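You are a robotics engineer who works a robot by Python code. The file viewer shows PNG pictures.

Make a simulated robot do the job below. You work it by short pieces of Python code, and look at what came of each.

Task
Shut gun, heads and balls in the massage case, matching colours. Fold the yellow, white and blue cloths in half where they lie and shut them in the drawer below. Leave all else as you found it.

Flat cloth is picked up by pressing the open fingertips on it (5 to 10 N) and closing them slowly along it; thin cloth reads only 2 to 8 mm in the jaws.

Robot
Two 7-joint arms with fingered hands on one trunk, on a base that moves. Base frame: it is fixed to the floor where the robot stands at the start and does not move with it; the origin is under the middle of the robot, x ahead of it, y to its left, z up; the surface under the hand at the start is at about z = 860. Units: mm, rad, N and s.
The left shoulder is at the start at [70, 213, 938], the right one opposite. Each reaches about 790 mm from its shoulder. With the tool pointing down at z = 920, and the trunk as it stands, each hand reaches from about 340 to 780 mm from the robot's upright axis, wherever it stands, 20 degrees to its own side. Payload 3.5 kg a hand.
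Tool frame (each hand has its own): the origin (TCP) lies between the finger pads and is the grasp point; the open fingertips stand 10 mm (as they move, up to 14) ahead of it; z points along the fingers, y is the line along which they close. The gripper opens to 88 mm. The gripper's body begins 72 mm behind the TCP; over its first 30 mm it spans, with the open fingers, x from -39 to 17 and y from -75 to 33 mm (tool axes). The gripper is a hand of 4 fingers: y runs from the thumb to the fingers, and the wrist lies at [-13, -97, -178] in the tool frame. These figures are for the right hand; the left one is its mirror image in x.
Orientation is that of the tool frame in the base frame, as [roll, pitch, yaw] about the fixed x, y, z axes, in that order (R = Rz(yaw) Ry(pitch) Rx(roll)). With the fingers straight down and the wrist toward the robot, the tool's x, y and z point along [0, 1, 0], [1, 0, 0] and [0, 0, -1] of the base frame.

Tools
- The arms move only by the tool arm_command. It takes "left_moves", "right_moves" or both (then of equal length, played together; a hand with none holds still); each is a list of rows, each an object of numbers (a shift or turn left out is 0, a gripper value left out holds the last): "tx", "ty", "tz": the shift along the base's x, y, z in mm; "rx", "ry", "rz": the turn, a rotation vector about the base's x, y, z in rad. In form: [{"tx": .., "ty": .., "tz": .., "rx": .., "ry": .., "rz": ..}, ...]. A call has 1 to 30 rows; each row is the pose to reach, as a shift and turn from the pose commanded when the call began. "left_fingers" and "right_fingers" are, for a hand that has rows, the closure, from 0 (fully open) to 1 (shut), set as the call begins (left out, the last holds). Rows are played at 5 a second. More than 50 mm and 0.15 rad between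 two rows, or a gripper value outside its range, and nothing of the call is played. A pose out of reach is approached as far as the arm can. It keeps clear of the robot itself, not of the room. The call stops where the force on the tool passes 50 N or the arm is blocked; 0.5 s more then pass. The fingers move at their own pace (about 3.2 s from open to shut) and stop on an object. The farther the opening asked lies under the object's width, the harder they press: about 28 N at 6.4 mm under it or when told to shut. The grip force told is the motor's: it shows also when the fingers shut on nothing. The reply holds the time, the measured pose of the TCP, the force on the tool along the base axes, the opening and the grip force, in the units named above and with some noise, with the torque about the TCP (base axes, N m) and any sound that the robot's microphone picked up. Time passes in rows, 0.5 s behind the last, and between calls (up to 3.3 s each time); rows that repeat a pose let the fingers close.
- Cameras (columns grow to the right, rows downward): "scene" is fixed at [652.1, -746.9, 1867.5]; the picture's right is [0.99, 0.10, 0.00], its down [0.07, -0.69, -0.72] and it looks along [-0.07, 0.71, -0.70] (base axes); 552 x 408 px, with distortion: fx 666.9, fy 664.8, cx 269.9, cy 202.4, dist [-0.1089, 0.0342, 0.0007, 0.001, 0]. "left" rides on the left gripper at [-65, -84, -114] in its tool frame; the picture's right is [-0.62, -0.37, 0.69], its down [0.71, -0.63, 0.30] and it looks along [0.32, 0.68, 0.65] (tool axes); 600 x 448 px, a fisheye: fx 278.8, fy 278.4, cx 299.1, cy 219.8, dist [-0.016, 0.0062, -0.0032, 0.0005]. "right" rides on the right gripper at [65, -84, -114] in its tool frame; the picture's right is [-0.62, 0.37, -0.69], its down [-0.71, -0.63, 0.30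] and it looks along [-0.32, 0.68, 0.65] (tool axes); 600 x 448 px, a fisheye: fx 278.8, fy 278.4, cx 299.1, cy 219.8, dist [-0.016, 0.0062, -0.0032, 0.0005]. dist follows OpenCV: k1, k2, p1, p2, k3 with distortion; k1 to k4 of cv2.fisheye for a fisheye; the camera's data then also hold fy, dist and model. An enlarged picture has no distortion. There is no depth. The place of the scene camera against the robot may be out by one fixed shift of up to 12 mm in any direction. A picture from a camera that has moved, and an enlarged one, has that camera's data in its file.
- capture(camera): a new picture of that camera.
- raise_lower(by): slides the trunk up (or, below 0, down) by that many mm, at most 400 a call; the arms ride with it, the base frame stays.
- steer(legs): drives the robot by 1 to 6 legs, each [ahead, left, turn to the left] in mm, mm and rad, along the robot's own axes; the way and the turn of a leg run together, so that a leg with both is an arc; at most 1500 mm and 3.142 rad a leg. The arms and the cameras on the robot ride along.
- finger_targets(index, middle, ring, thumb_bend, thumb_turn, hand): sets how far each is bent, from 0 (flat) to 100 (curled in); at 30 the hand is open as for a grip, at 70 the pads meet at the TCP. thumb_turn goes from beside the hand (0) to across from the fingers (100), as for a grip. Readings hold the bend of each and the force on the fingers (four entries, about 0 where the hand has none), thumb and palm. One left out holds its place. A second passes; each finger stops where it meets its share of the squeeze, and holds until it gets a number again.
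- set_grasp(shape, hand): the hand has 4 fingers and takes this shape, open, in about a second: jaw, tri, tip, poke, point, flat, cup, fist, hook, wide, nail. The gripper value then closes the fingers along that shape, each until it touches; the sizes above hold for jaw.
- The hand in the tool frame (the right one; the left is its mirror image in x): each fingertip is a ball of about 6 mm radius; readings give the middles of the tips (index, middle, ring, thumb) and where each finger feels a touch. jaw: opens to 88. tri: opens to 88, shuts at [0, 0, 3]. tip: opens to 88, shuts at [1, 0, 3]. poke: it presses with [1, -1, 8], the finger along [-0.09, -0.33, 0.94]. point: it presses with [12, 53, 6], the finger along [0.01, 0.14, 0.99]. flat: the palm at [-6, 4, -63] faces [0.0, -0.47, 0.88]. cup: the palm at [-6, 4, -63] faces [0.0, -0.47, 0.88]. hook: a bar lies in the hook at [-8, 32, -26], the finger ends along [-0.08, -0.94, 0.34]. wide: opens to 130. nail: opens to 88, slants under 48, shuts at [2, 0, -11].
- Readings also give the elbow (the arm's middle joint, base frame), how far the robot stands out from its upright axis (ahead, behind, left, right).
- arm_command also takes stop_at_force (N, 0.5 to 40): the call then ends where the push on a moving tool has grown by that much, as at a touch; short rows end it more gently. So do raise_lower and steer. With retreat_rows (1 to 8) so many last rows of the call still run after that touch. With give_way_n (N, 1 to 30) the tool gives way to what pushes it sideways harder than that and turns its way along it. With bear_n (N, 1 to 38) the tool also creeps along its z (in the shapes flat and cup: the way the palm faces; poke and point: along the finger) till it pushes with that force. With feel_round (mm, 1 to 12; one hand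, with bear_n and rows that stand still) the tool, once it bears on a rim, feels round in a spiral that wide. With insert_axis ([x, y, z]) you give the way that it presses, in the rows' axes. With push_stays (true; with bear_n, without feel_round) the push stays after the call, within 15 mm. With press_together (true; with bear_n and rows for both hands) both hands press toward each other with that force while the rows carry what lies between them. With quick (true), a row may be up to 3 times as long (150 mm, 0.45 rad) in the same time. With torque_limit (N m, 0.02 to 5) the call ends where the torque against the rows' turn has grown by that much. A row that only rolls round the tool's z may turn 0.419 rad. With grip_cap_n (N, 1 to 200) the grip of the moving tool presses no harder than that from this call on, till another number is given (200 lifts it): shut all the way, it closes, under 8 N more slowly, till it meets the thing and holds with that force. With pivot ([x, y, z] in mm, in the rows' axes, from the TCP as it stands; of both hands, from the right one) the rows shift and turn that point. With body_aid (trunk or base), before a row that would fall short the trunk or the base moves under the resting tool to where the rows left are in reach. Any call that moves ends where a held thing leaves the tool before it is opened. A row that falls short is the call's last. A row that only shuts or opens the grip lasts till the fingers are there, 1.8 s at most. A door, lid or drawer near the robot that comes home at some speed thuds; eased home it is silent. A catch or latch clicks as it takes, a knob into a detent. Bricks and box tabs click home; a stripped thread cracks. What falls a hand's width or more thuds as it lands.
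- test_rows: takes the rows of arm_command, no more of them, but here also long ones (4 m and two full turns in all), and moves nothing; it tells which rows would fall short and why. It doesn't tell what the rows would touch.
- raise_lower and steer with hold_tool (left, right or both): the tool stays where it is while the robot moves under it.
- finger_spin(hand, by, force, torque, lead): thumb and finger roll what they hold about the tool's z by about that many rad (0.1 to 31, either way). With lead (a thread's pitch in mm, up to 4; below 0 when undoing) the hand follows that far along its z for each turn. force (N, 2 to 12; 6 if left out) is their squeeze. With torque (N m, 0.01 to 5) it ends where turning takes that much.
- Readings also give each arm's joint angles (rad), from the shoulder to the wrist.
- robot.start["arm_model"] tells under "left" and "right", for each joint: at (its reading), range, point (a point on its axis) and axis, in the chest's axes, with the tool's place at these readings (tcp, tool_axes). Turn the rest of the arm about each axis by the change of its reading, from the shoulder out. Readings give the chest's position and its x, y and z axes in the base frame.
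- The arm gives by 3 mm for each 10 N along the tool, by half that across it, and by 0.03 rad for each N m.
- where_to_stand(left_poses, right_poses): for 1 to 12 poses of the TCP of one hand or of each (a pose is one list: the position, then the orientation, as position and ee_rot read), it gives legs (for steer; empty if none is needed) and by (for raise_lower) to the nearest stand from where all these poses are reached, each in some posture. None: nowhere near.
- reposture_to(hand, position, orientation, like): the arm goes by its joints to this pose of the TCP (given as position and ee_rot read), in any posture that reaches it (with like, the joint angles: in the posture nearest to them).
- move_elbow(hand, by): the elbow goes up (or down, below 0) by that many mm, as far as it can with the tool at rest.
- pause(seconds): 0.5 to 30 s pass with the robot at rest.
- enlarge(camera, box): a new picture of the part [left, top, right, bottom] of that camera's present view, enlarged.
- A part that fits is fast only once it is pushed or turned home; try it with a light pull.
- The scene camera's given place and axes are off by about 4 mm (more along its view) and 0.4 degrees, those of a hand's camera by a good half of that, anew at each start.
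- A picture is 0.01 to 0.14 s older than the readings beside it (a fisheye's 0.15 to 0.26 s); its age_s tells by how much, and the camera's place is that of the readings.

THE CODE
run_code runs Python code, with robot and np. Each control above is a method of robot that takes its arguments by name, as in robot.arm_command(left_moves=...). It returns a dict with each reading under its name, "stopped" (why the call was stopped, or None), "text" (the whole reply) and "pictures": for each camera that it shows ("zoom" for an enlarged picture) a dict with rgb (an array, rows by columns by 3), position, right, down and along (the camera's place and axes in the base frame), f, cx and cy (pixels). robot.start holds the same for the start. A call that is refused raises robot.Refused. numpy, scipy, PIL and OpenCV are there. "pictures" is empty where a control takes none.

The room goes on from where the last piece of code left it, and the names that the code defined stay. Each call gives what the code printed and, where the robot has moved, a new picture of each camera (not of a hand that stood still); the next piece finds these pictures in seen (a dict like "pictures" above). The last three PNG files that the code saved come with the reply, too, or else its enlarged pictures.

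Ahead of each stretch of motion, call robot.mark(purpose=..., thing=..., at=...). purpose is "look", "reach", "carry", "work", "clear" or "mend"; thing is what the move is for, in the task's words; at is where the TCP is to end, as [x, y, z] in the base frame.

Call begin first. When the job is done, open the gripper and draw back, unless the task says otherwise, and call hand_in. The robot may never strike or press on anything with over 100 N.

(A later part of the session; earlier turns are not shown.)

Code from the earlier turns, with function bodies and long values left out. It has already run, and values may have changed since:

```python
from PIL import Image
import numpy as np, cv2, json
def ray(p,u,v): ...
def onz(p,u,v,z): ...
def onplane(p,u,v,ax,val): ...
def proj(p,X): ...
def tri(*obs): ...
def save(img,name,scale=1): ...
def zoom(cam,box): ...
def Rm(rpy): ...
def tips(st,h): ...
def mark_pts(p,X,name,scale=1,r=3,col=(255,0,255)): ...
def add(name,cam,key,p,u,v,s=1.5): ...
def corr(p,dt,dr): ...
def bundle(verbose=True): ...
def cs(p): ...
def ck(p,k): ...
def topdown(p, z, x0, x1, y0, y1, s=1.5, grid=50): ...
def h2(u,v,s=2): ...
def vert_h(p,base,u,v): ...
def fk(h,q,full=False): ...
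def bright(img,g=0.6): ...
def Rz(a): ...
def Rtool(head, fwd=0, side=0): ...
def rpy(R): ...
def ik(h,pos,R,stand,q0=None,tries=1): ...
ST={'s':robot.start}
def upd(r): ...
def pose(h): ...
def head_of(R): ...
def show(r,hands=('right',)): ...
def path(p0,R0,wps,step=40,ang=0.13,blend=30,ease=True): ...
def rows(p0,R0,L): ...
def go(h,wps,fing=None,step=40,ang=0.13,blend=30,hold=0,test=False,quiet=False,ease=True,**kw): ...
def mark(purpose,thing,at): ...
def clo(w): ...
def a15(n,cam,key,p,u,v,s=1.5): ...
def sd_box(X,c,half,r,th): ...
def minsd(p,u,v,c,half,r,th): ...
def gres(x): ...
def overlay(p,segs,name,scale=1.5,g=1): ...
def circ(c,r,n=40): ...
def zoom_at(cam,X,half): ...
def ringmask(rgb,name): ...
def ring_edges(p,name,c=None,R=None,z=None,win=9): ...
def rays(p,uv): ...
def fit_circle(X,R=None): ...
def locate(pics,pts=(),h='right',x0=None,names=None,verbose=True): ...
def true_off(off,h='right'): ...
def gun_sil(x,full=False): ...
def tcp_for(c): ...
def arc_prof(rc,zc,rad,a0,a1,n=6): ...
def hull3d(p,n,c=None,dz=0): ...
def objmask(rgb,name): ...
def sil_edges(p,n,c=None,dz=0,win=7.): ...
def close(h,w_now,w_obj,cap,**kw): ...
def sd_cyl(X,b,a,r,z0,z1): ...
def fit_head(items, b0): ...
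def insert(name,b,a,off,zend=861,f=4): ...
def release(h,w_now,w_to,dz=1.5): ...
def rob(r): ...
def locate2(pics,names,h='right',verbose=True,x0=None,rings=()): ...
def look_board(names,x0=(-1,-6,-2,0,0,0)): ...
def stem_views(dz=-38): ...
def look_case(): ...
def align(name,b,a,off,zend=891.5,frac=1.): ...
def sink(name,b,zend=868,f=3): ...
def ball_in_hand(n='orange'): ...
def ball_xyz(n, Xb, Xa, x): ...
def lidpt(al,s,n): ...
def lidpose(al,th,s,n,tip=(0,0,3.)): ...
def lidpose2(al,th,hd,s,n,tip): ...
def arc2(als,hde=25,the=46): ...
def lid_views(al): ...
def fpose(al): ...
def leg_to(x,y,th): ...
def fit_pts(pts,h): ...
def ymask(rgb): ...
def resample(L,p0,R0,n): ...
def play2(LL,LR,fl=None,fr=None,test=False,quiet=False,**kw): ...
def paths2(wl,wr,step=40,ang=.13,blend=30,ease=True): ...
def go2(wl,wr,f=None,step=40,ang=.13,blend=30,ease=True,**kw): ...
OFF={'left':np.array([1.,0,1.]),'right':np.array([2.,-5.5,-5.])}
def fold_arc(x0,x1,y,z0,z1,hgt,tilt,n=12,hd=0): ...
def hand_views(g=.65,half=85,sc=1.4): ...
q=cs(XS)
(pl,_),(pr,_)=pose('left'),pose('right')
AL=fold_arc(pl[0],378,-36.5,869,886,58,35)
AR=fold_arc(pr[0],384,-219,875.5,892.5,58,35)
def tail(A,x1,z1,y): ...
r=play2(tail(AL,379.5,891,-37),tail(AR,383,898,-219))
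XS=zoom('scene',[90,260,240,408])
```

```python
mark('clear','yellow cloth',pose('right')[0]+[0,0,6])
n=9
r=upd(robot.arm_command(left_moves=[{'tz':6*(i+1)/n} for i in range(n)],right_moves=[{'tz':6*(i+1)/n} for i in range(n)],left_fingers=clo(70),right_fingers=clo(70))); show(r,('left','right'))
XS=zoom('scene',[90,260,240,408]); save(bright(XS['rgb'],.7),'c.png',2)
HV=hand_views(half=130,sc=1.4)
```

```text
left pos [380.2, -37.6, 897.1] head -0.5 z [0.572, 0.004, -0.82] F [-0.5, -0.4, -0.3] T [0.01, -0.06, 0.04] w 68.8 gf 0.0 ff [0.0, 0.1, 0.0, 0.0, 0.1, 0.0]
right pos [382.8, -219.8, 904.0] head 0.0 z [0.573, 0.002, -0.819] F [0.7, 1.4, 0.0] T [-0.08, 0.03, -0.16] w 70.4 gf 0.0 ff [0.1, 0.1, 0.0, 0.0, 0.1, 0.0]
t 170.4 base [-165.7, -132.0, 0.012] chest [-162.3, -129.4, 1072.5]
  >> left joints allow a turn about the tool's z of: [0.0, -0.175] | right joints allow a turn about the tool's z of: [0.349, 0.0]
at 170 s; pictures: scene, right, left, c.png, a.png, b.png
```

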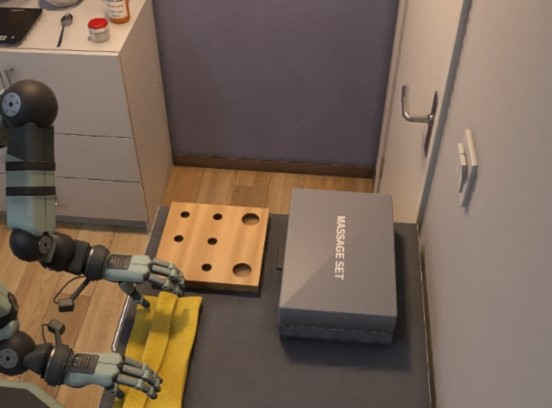

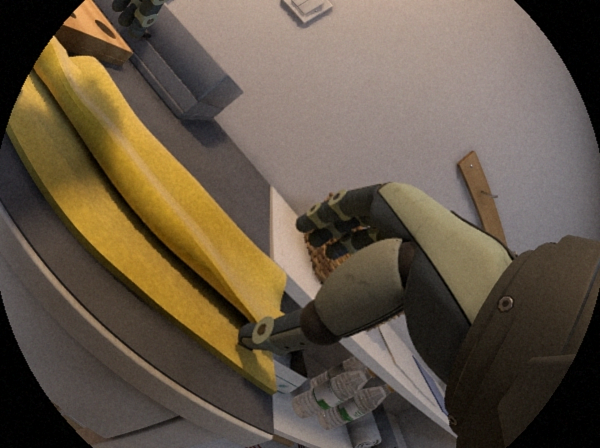

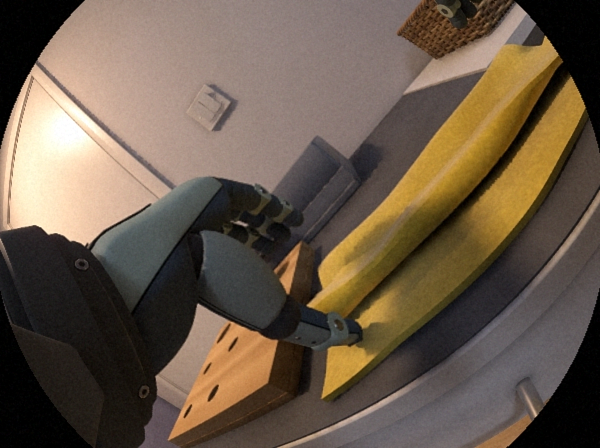

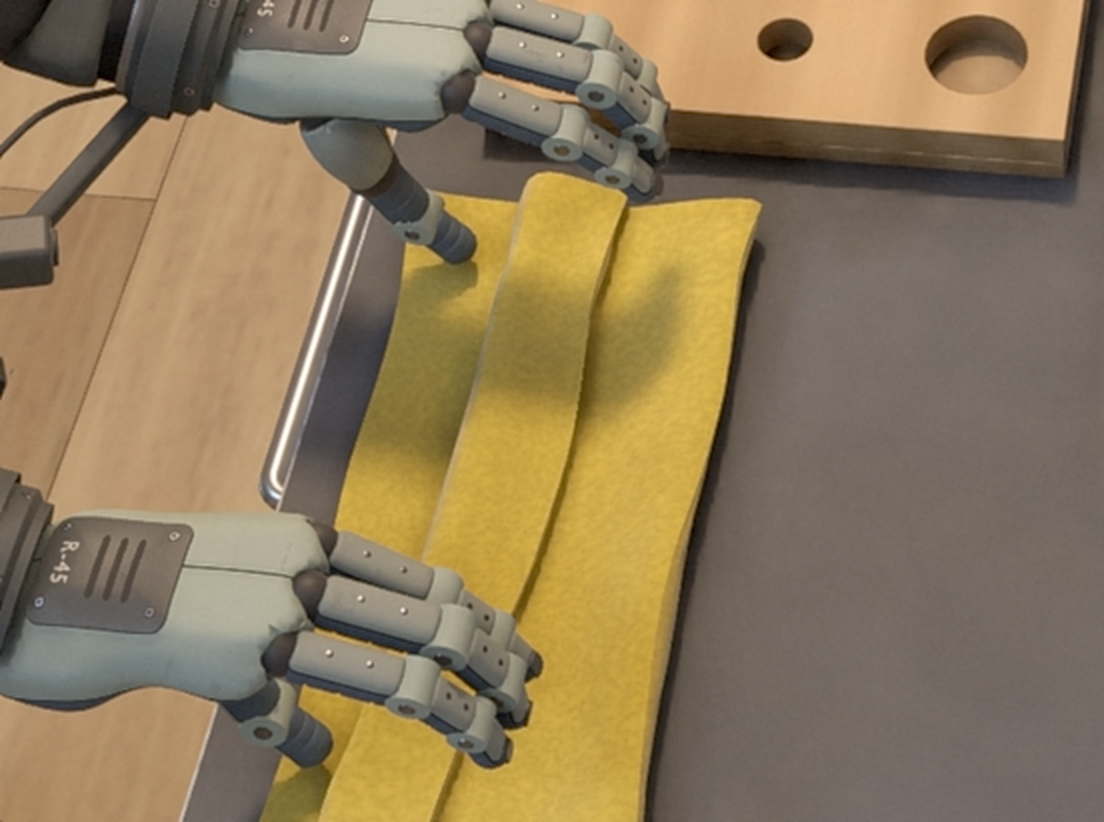

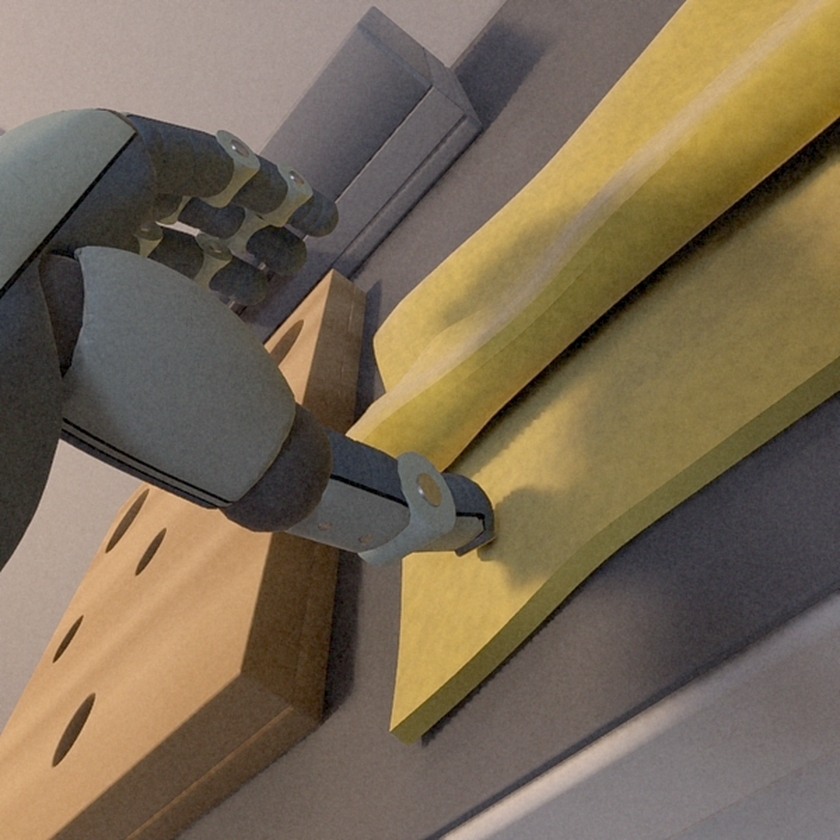

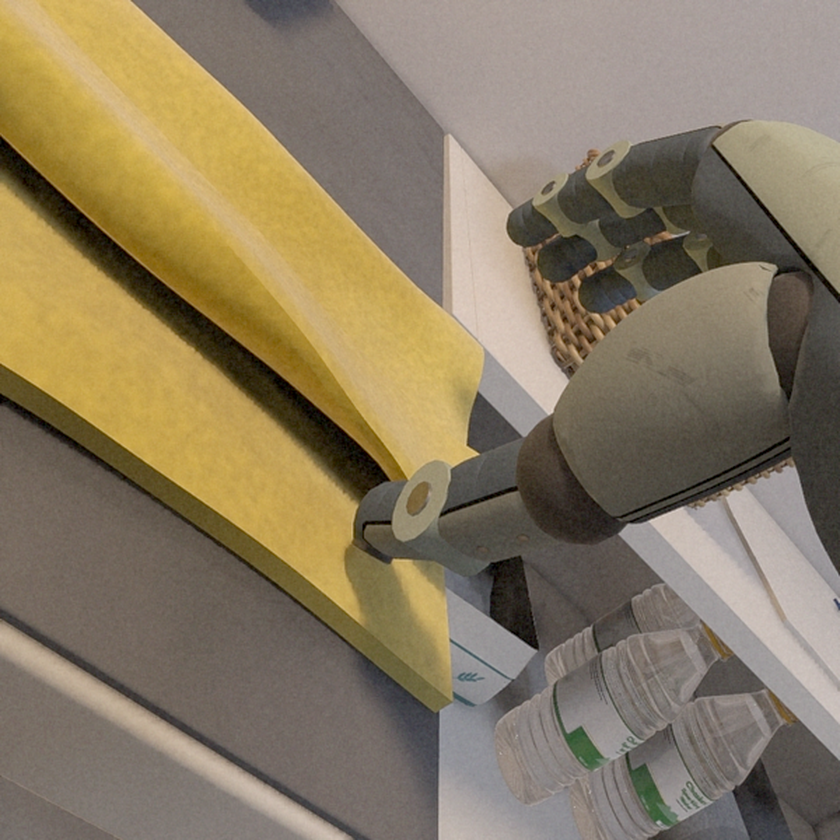

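```python
XT=zoom('scene',[130,280,210,330]); q=cs(XT); save(bright(XT['rgb'],.6),'a.png',2)
q=cs(XS)
for nm,uv in [('apex',(524,192)),('hem top',(545,173)),('flap edge',(627,196)),('layer at flap edge',(632,208)),('layer',(680,203)),('crease top',(750,199)),('crease',(761,205)),('bottom edge',(460,196))]:
    print(nm,onplane(q,*h2(*uv),1,-8),onplane(q,*h2(*uv),1,-4))
for uv in [(600,290),(575,420),(545,540),(460,760),(440,810)]: print('flap edge',onz(q,*h2(*uv),872))
for uv in [(490,320),(455,450),(425,555),(340,770)]: print('apex',onz(q,*h2(*uv),876))
for uv in [(402,260),(350,470),(275,770)]: print('bottom',onz(q,*h2(*uv),861.5))
for uv in [(715,420),(680,580),(645,800)]: print('crease',onz(q,*h2(*uv),866))
```

```text
apex [367.1  -8.  864.6] [365.6  -4.  859.3]
hem top [375.9  -8.  876.2] [374.4  -4.  870.9]
flap edge [403.4  -8.  867. ] [402.   -4.  861.7]
layer at flap edge [404.4  -8.  860.4] [403.1  -4.  855.1]
layer [421.6  -8.  865.4] [420.4  -4.  860.1]
crease top [446.4  -8.  870.8] [445.2  -4.  865.5]
crease [449.9  -8.  868. ] [448.8  -4.  862.6]
bottom edge [344.   -8.  859.4] [342.3  -4.  854. ]
flap edge [403.5 -51.2 872. ]
flap edge [ 406.1 -102.5  872. ]
flap edge [ 406.1 -147.3  872. ]
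flap edge [ 397.2 -224.4  872. ]
flap edge [ 395.1 -240.9  872. ]
apex [371.  -69.5 876. ]
apex [ 371.3 -120.1  876. ]
apex [ 371.  -158.8  876. ]
apex [ 363.5 -233.3  876. ]
bottom [331.4 -38.1 861.5]
bottom [ 335.1 -121.6  861.5]
bottom [ 339.7 -227.6  861.5]
crease [449.8 -94.  866. ]
crease [ 449.8 -153.7  866. ]
crease [ 453.7 -228.5  866. ]
at 170 s; pictures: a.png
```

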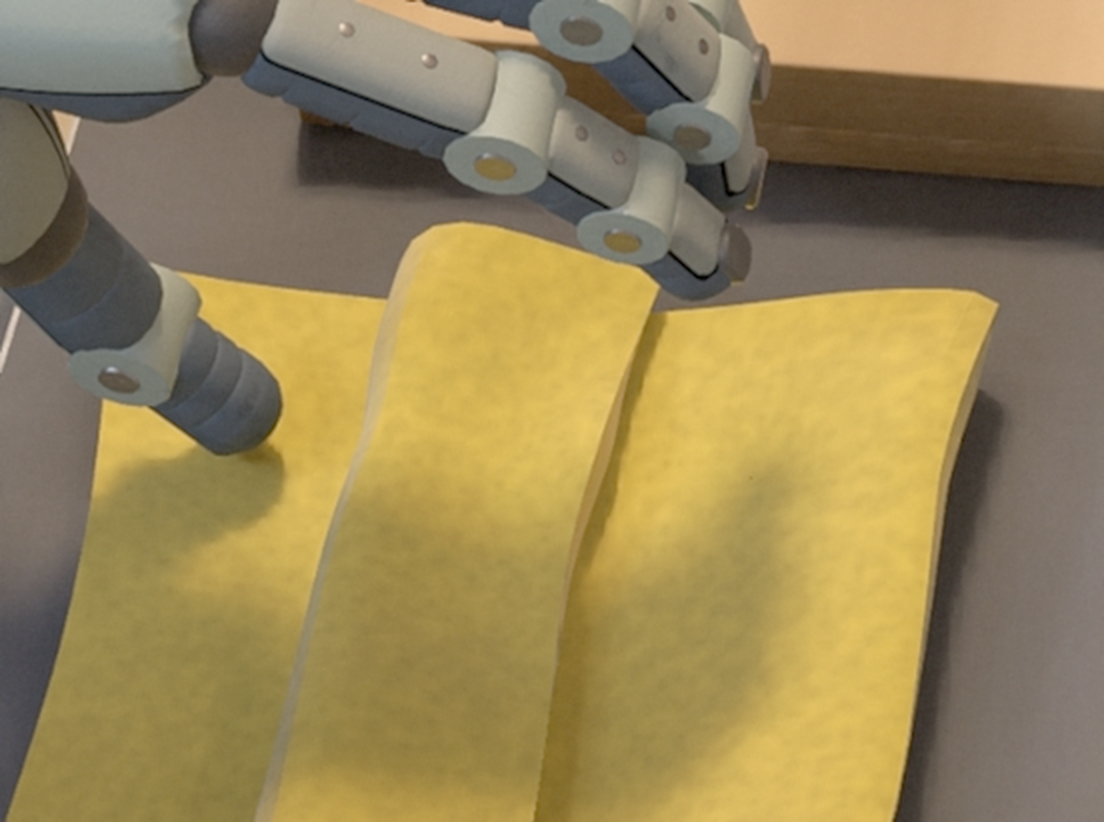

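```python
show(ST['s'],('left','right'))
print(tips(ST['s'],'left').round(1)); print(tips(ST['s'],'right').round(1))
p=robot.capture(camera='scene')['pictures']['scene']
z=zoom_at('scene',np.array([390,-130,865]),90)
save(bright(z['rgb'],.8),'s.png',1.5)
pl=robot.capture(camera='left')['pictures']['left']; pr=robot.capture(camera='right')['pictures']['right']
save(bright(pl['rgb'],.7),'a.png',1.5); save(bright(pr['rgb'],.7),'b.png',1.5)
```

```text
left pos [380.2, -37.6, 897.1] head -0.5 z [0.572, 0.004, -0.82] F [-0.5, -0.4, -0.3] T [0.01, -0.06, 0.04] w 68.8 gf 0.0 ff [0.0, 0.1, 0.0, 0.0, 0.1, 0.0]
right pos [382.8, -219.8, 904.0] head 0.0 z [0.573, 0.002, -0.819] F [0.7, 1.4, 0.0] T [-0.08, 0.03, -0.16] w 70.4 gf 0.0 ff [0.1, 0.1, 0.0, 0.0, 0.1, 0.0]
t 170.4 base [-165.7, -132.0, 0.012] chest [-162.3, -129.4, 1072.5]
  >> left joints allow a turn about the tool's z of: [0.0, -0.175] | right joints allow a turn about the tool's z of: [0.349, 0.0]
[[416.  -42.9 917.2]
 [415.4 -28.9 918.5]
 [413.6 -15.4 920.2]
 [346.7 -37.7 871. ]]
[[ 418.5 -215.1  925.2]
 [ 418.7 -228.1  924.4]
 [ 415.7 -243.7  926.9]
 [ 351.2 -219.4  878. ]]
at 170 s; pictures: s.png, a.png, b.png
```

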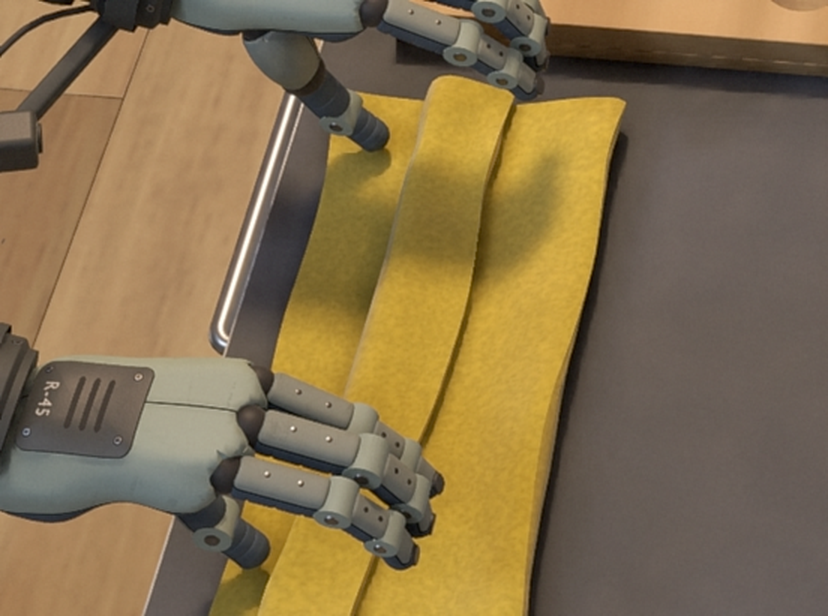

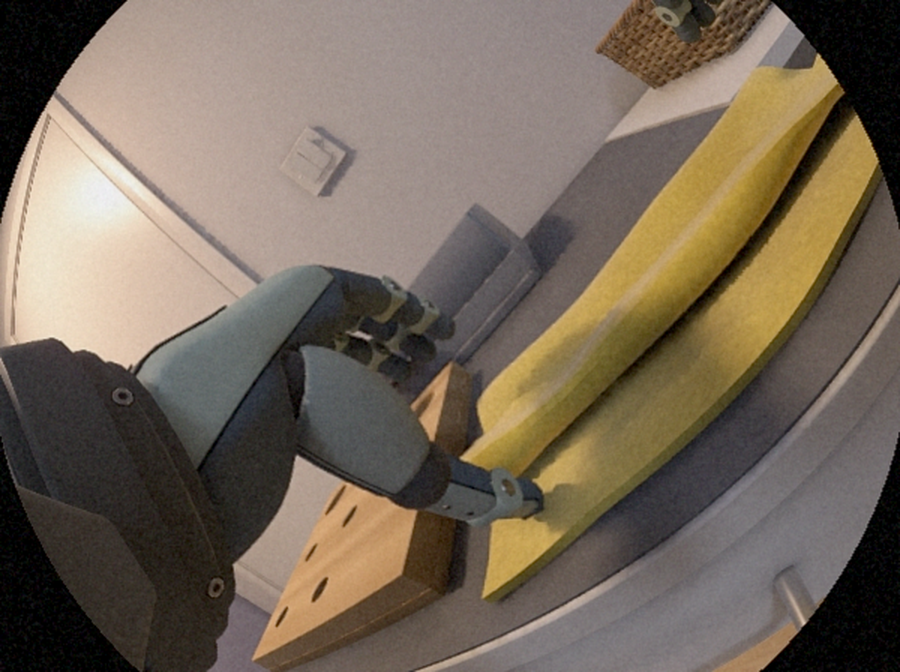

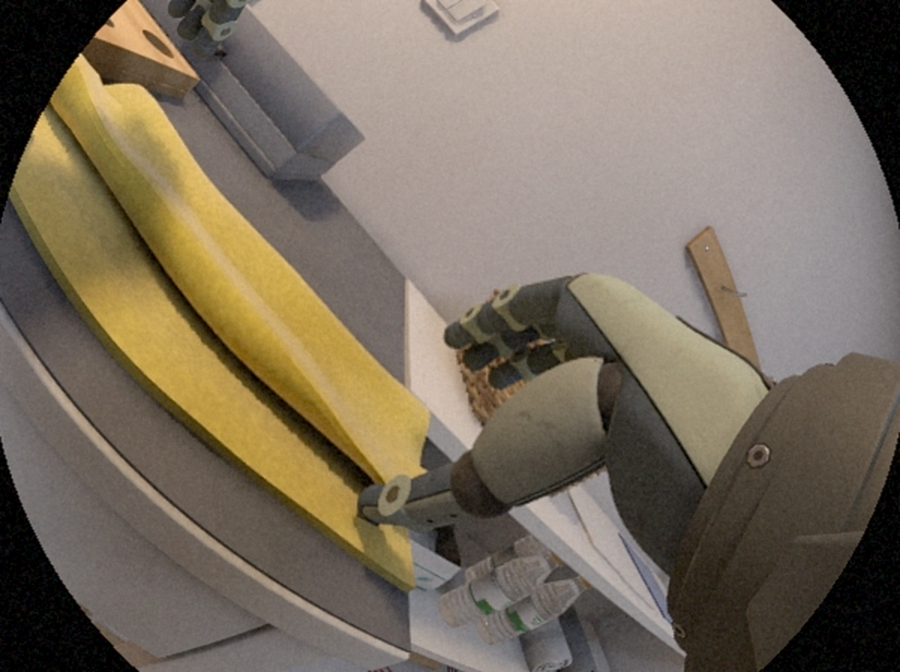

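```python
mark('mend','yellow cloth',[372,-47,875])
R0=Rtool(0,0)
wl=[(np.array([375,-44,886.]),Rtool(0,12)),(np.array([372,-47,874.5]),R0)]
wr=[(np.array([370,-215,893.]),Rtool(0,12)),(np.array([365,-212,881.]),R0)]
A,B=paths2(wl,wr,step=15,ang=.11,blend=8)
play2(A,B,test=True)
r=play2(A,B)
robot.pause(seconds=0.5)
hand_views(.7,110,1.3)
z=zoom_at('scene',np.array([390,-130,865]),90); save(bright(z['rgb'],.8),'s.png',1.5)
print(tips(ST['s'],'left').round(1)); print(tips(ST['s'],'right').round(1))
```

```text
7 rows: every row is in reach
left pos [371.4, -46.6, 875.2] head 0.2 z [0.006, -0.002, -1.0] F [0.1, -0.4, 0.3] T [0.04, 0.02, 0.03] w 68.8 gf 0.0 ff [0.0, 0.0, 0.0, 0.1, 0.0, 0.0]
right pos [364.5, -211.7, 881.1] head -0.1 z [0.004, 0.003, -1.0] F [0.2, -0.3, 0.3] T [0.04, 0.01, 0.01] w 70.4 gf 0.0 ff [0.0, 0.0, 0.1, 0.0, 0.1, 0.0]
t 172.3 base [-165.7, -132.0, 0.012] chest [-162.1, -129.4, 1072.7]
  >> left joints allow a turn about the tool's z of: [4.363, -0.873] | right joints allow a turn about the tool's z of: [0.873, -4.363]
[[412.3 -51.5 871.4]
 [412.4 -37.5 872.8]
 [411.8 -24.  875.2]
 [329.  -47.1 872.7]]
[[ 405.9 -207.1  878.2]
 [ 405.6 -220.1  877.3]
 [ 404.6 -235.7  881.1]
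 [ 323.7 -211.2  877.8]]
at 173 s; pictures: scene, right, left, a.png, b.png, s.png
```

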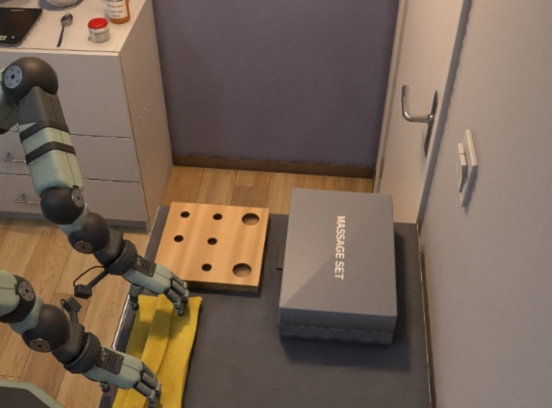

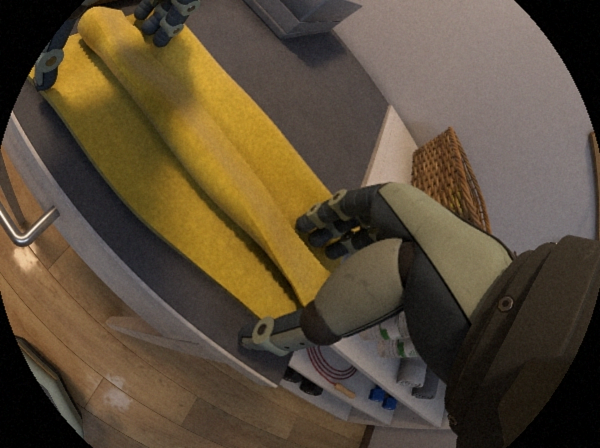

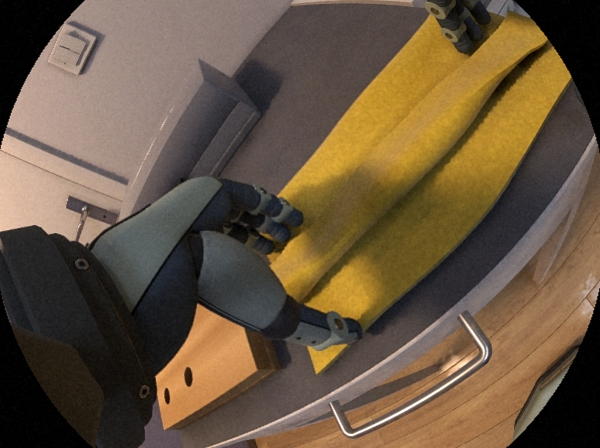

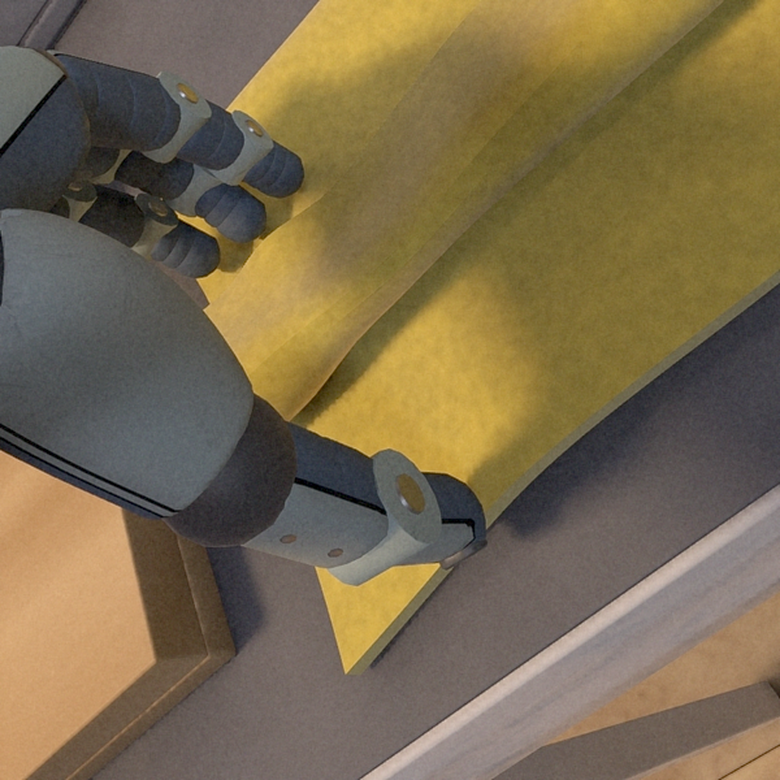

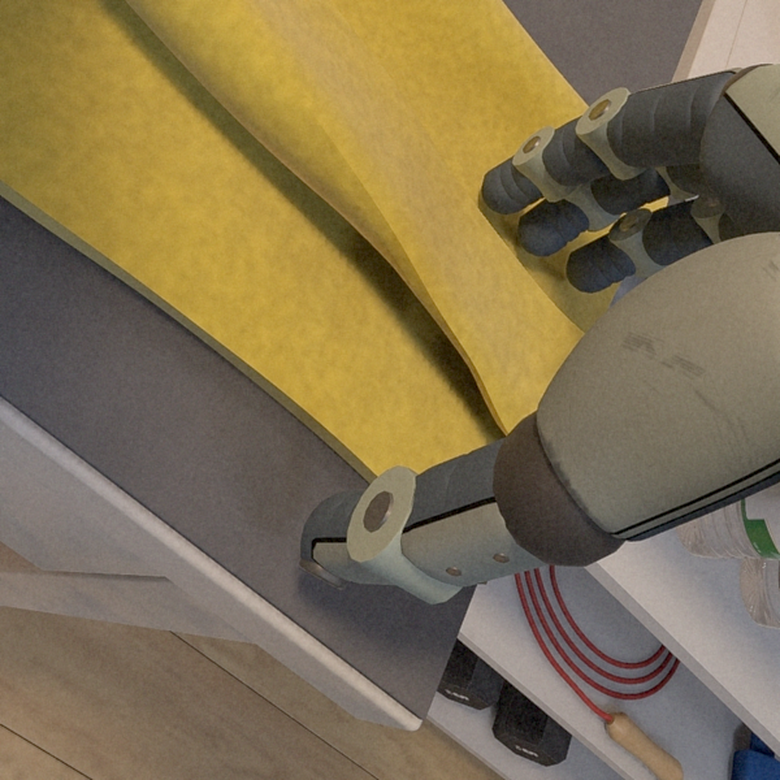

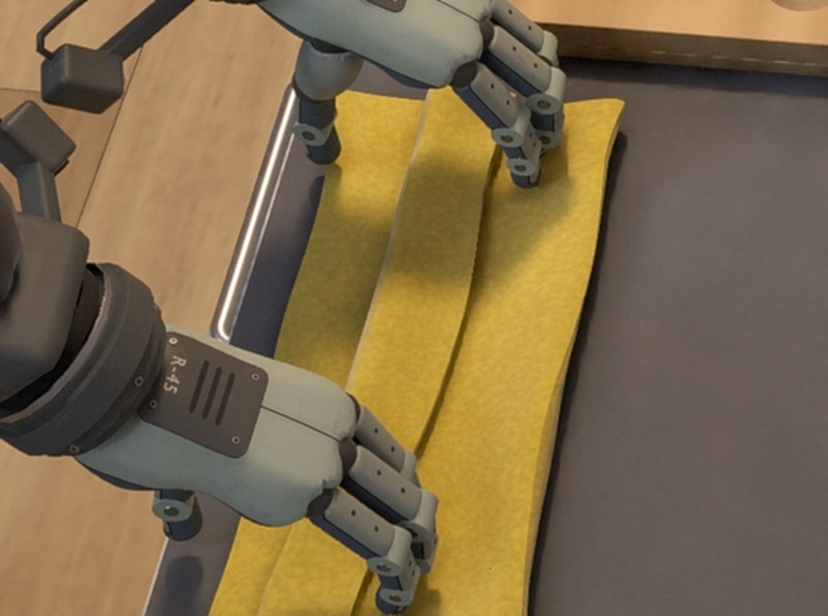

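```python
mark('mend','yellow cloth',[327,-47,874])
wl=[(np.array([362,-47,873.7]),R0),(np.array([327,-47,873.7]),R0)]
wr=[(np.array([355,-212,880.7]),R0),(np.array([320,-212,880.7]),R0)]
A,B=paths2(wl,wr,step=11,ang=.11,blend=3)
r=play2(A,B)
robot.pause(seconds=0.5)
hand_views(.7,110,1.3)
z=zoom_at('scene',np.array([390,-130,865]),90); save(bright(z['rgb'],.8),'s.png',1.5)
```

```text
left pos [327.2, -47.0, 873.4] head 0.3 z [-0.002, -0.004, -1.0] F [0.8, -0.7, 0.6] T [0.06, -0.01, 0.03] w 68.8 gf 0.0 ff [0.0, 0.0, 0.0, 0.0, 0.0, 0.1]
right pos [320.7, -212.0, 881.1] head -0.1 z [-0.0, -0.002, -1.0] F [0.3, 0.1, 0.5] T [0.0, 0.03, 0.0] w 70.8 gf 0.1 ff [0.0, 0.1, 0.0, 0.1, 0.1, 0.0]
t 174.7 base [-165.7, -132.0, 0.012] chest [-162.4, -129.4, 1072.7]
  >> left joints allow a turn about the tool's z of: [3.665, -0.698] | right joints allow a turn about the tool's z of: [0.698, -3.84]
at 175 s; pictures: scene, right, left, a.png, b.png, s.png
```

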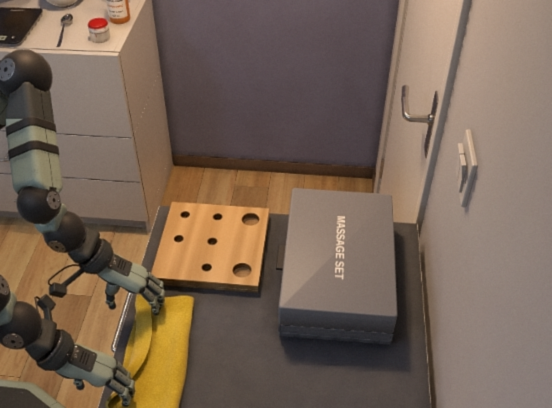

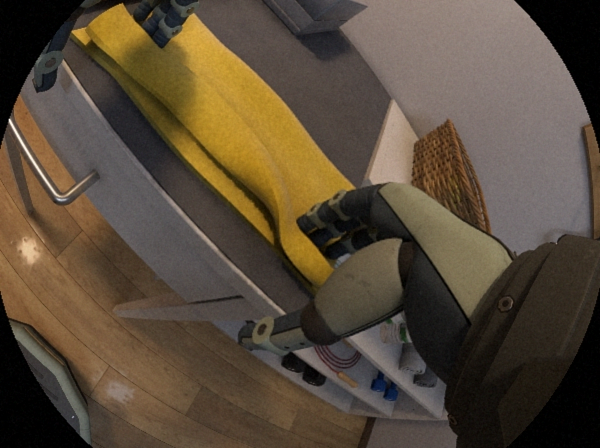

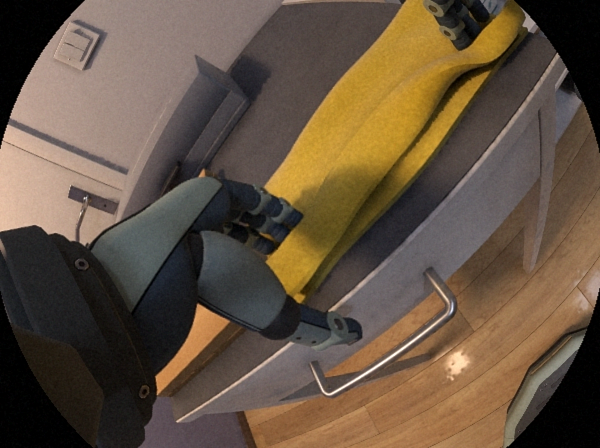

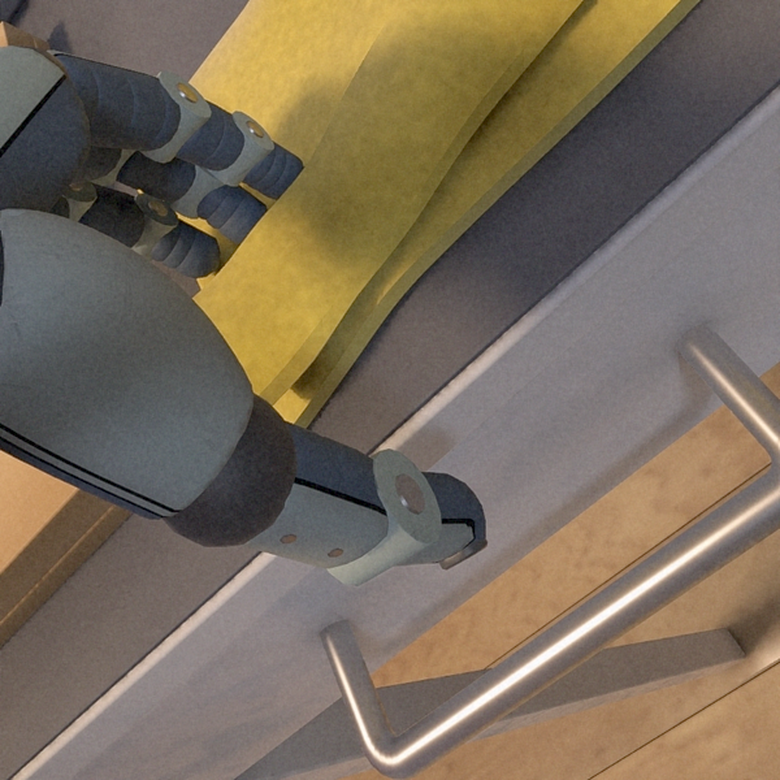

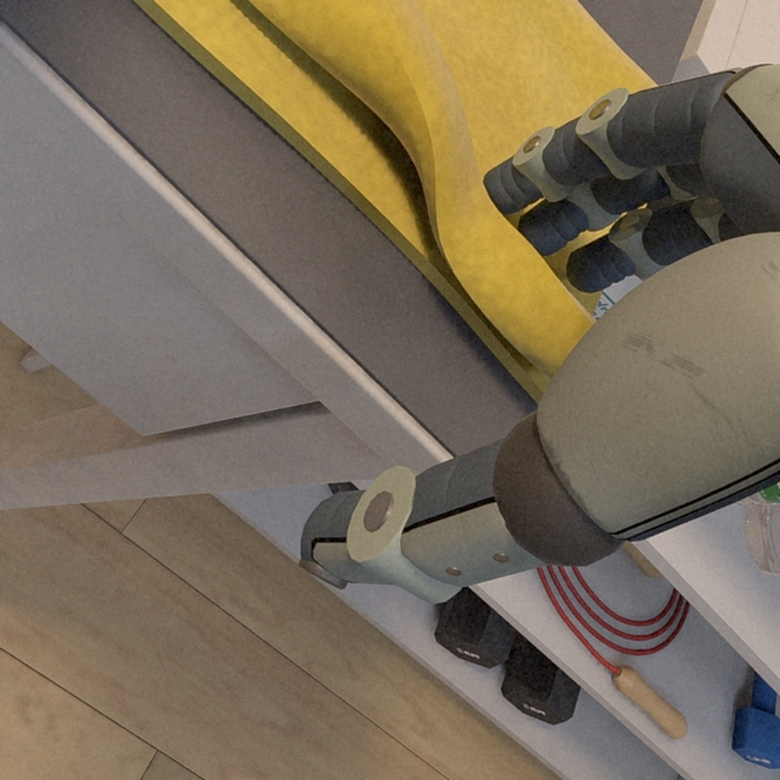

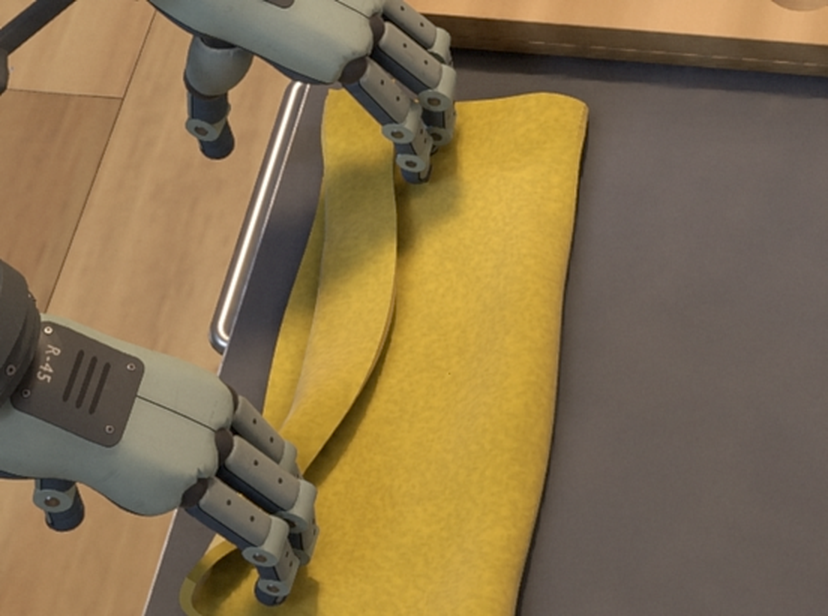

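```python
tl=tips(ST['s'],'left'); tr_=tips(ST['s'],'right')
a=zoom_at('right',tl[0]+[-15,0,0],55); save(bright(a['rgb'],.7),'a.png',1.3)
b=zoom_at('left',tr_[0]+[-15,0,0],55); save(bright(b['rgb'],.7),'b.png',1.3)
z=zoom_at('scene',np.array([365,-200,865]),48); save(bright(z['rgb'],.8),'s.png',1.5)
```

```text
at 175 s; pictures: a.png, b.png, s.png
```

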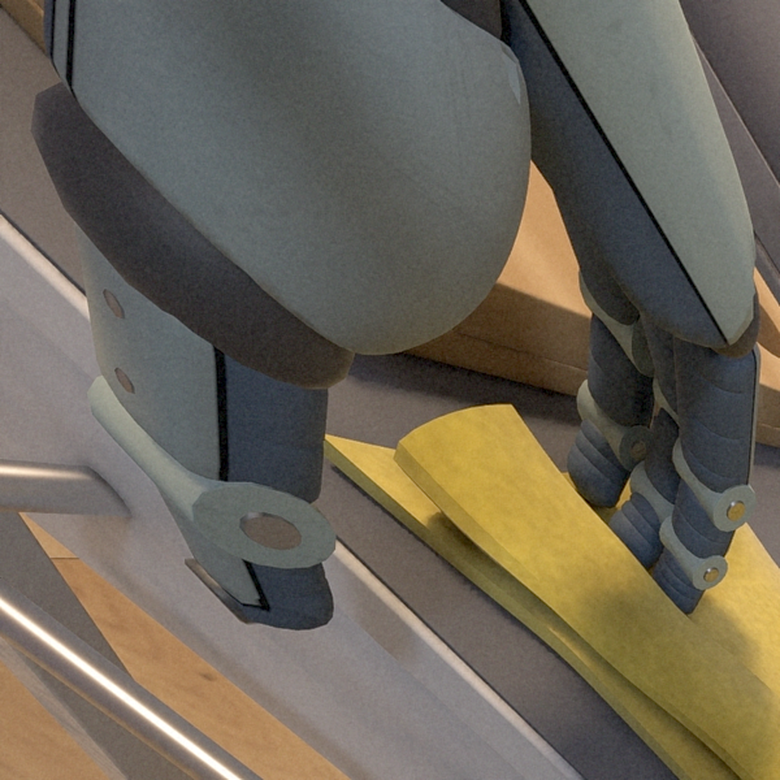

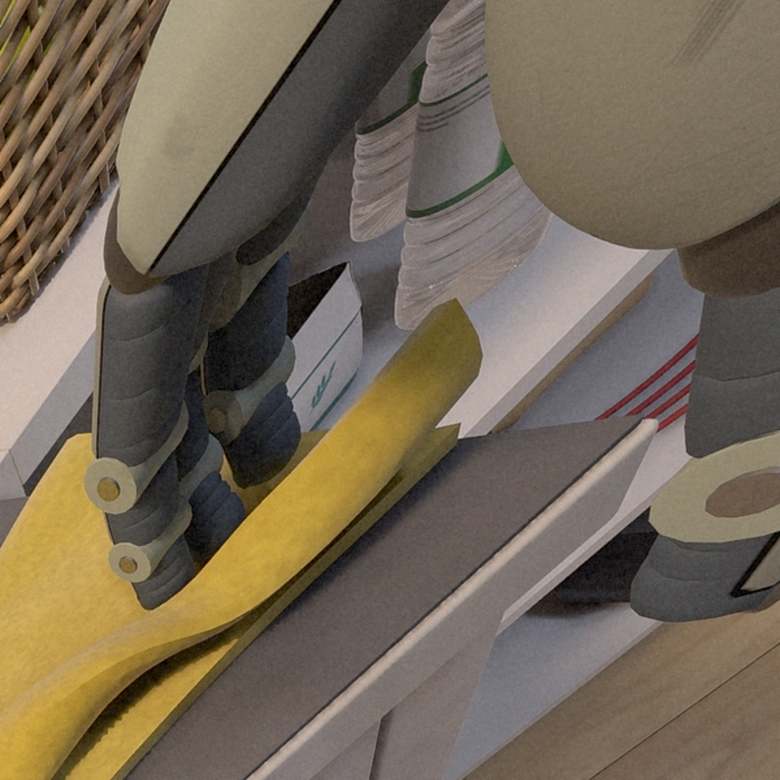

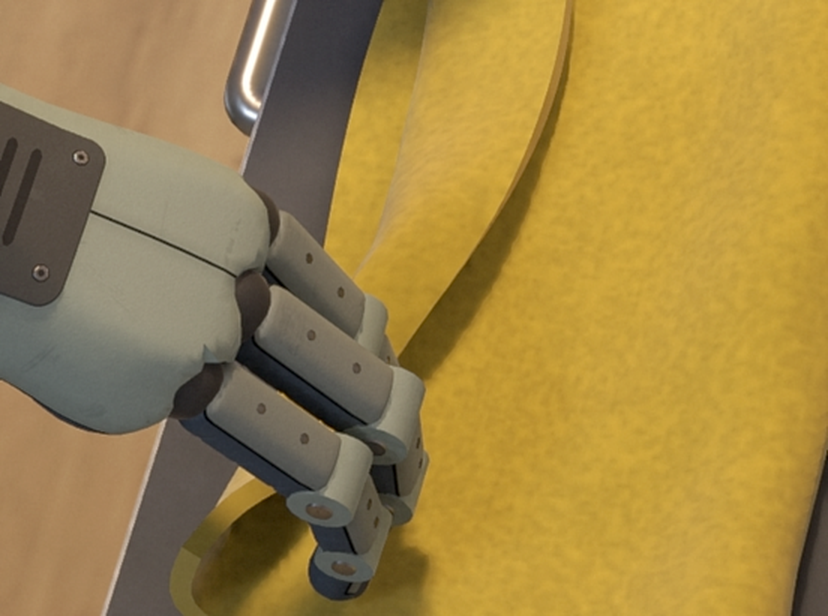

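```python
ps=cs(zoom_at('scene',np.array([390,-130,865]),90))
im=topdown(ps,866,290,490,-280,20,s=3,grid=20); im.save('s.png')
pl=robot.capture(camera='left')['pictures']['left']; pr=robot.capture(camera='right')['pictures']['right']
print(OFF)
def hc(p,h):
    q=dict(p); q['position']=np.array(p['position'])+OFF[h]; return q
OFF['left']=np.array([2,0,2.5])
a=topdown(hc(pl,'left'),863,290,490,-280,20,s=3,grid=20); Image.fromarray(bright(np.array(a),.75)).save('a.png')
b=topdown(hc(pr,'right'),863,290,490,-280,20,s=3,grid=20); Image.fromarray(bright(np.array(b),.75)).save('b.png')
```

```text
{'left': array([1., 0., 1.]), 'right': array([ 2. , -5.5, -5. ])}
at 175 s; pictures: s.png, a.png, b.png
```

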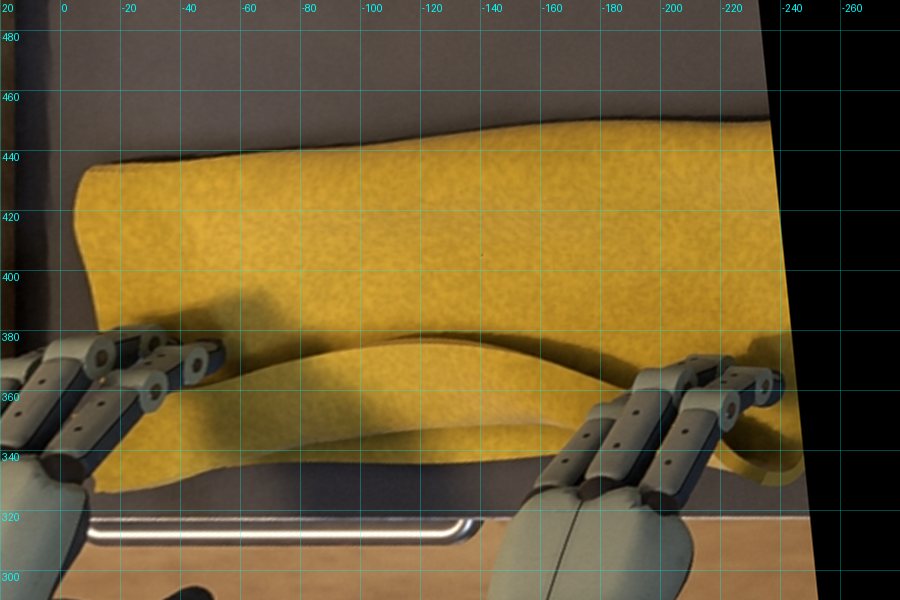

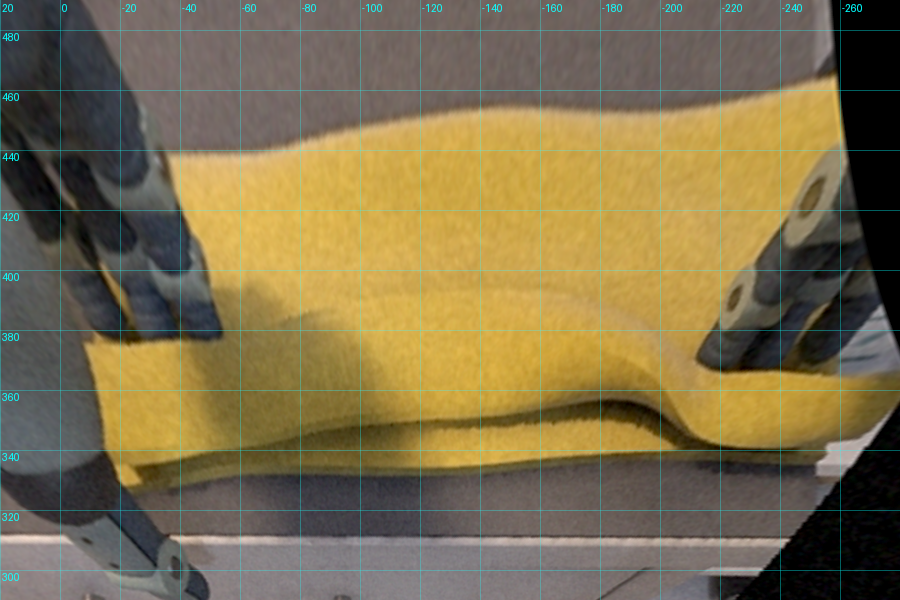

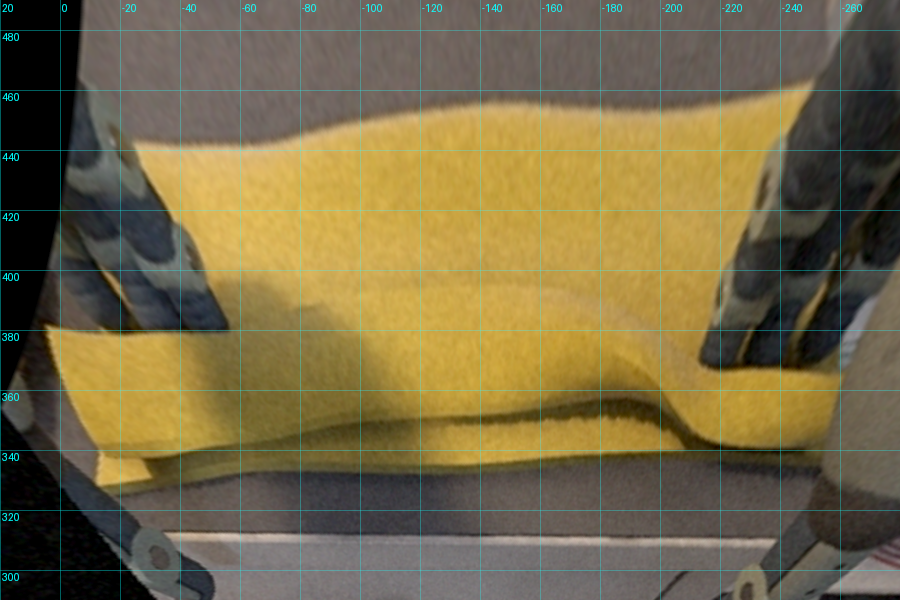

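```python
mark('mend','yellow cloth',[297,-47,893])
pl0=np.array([327,-47,873.5]); pr0=np.array([320.5,-212,881.])
dl=[(-3,3),(-7,7),(-12,11),(-18,15),(-24,18),(-30,19)]
dr=[(-4,1),(-9,2),(-14,4),(-20,6),(-26,7),(-30,7)]
A=[(pl0+[a,0,b],R0) for a,b in dl]; B=[(pr0+[a,0,b],R0) for a,b in dr]
r=play2(A,B)
robot.pause(seconds=0.5)
hand_views(.7,110,1.3)
z=zoom_at('scene',np.array([390,-130,865]),90); save(bright(z['rgb'],.8),'s.png',1.5)
```

```text
left pos [297.3, -47.5, 891.9] head -0.2 z [-0.006, 0.005, -1.0] F [-0.1, -0.3, 0.0] T [0.05, 0.0, 0.02] w 68.8 gf 0.0 ff [0.0, 0.1, 0.0, 0.0, 0.0, 0.1]
right pos [290.5, -211.9, 887.8] head -0.1 z [-0.0, -0.003, -1.0] F [0.0, 0.1, 0.2] T [-0.01, 0.01, -0.02] w 70.8 gf 0.1 ff [0.0, 0.1, 0.0, 0.0, 0.0, 0.1]
t 177.0 base [-165.7, -132.0, 0.012] chest [-162.5, -129.2, 1073.5]
  >> left joints allow a turn about the tool's z of: [3.491, -0.698] | right joints allow a turn about the tool's z of: [0.873, -3.491]
at 178 s; pictures: scene, right, left, a.png, b.png, s.png
```

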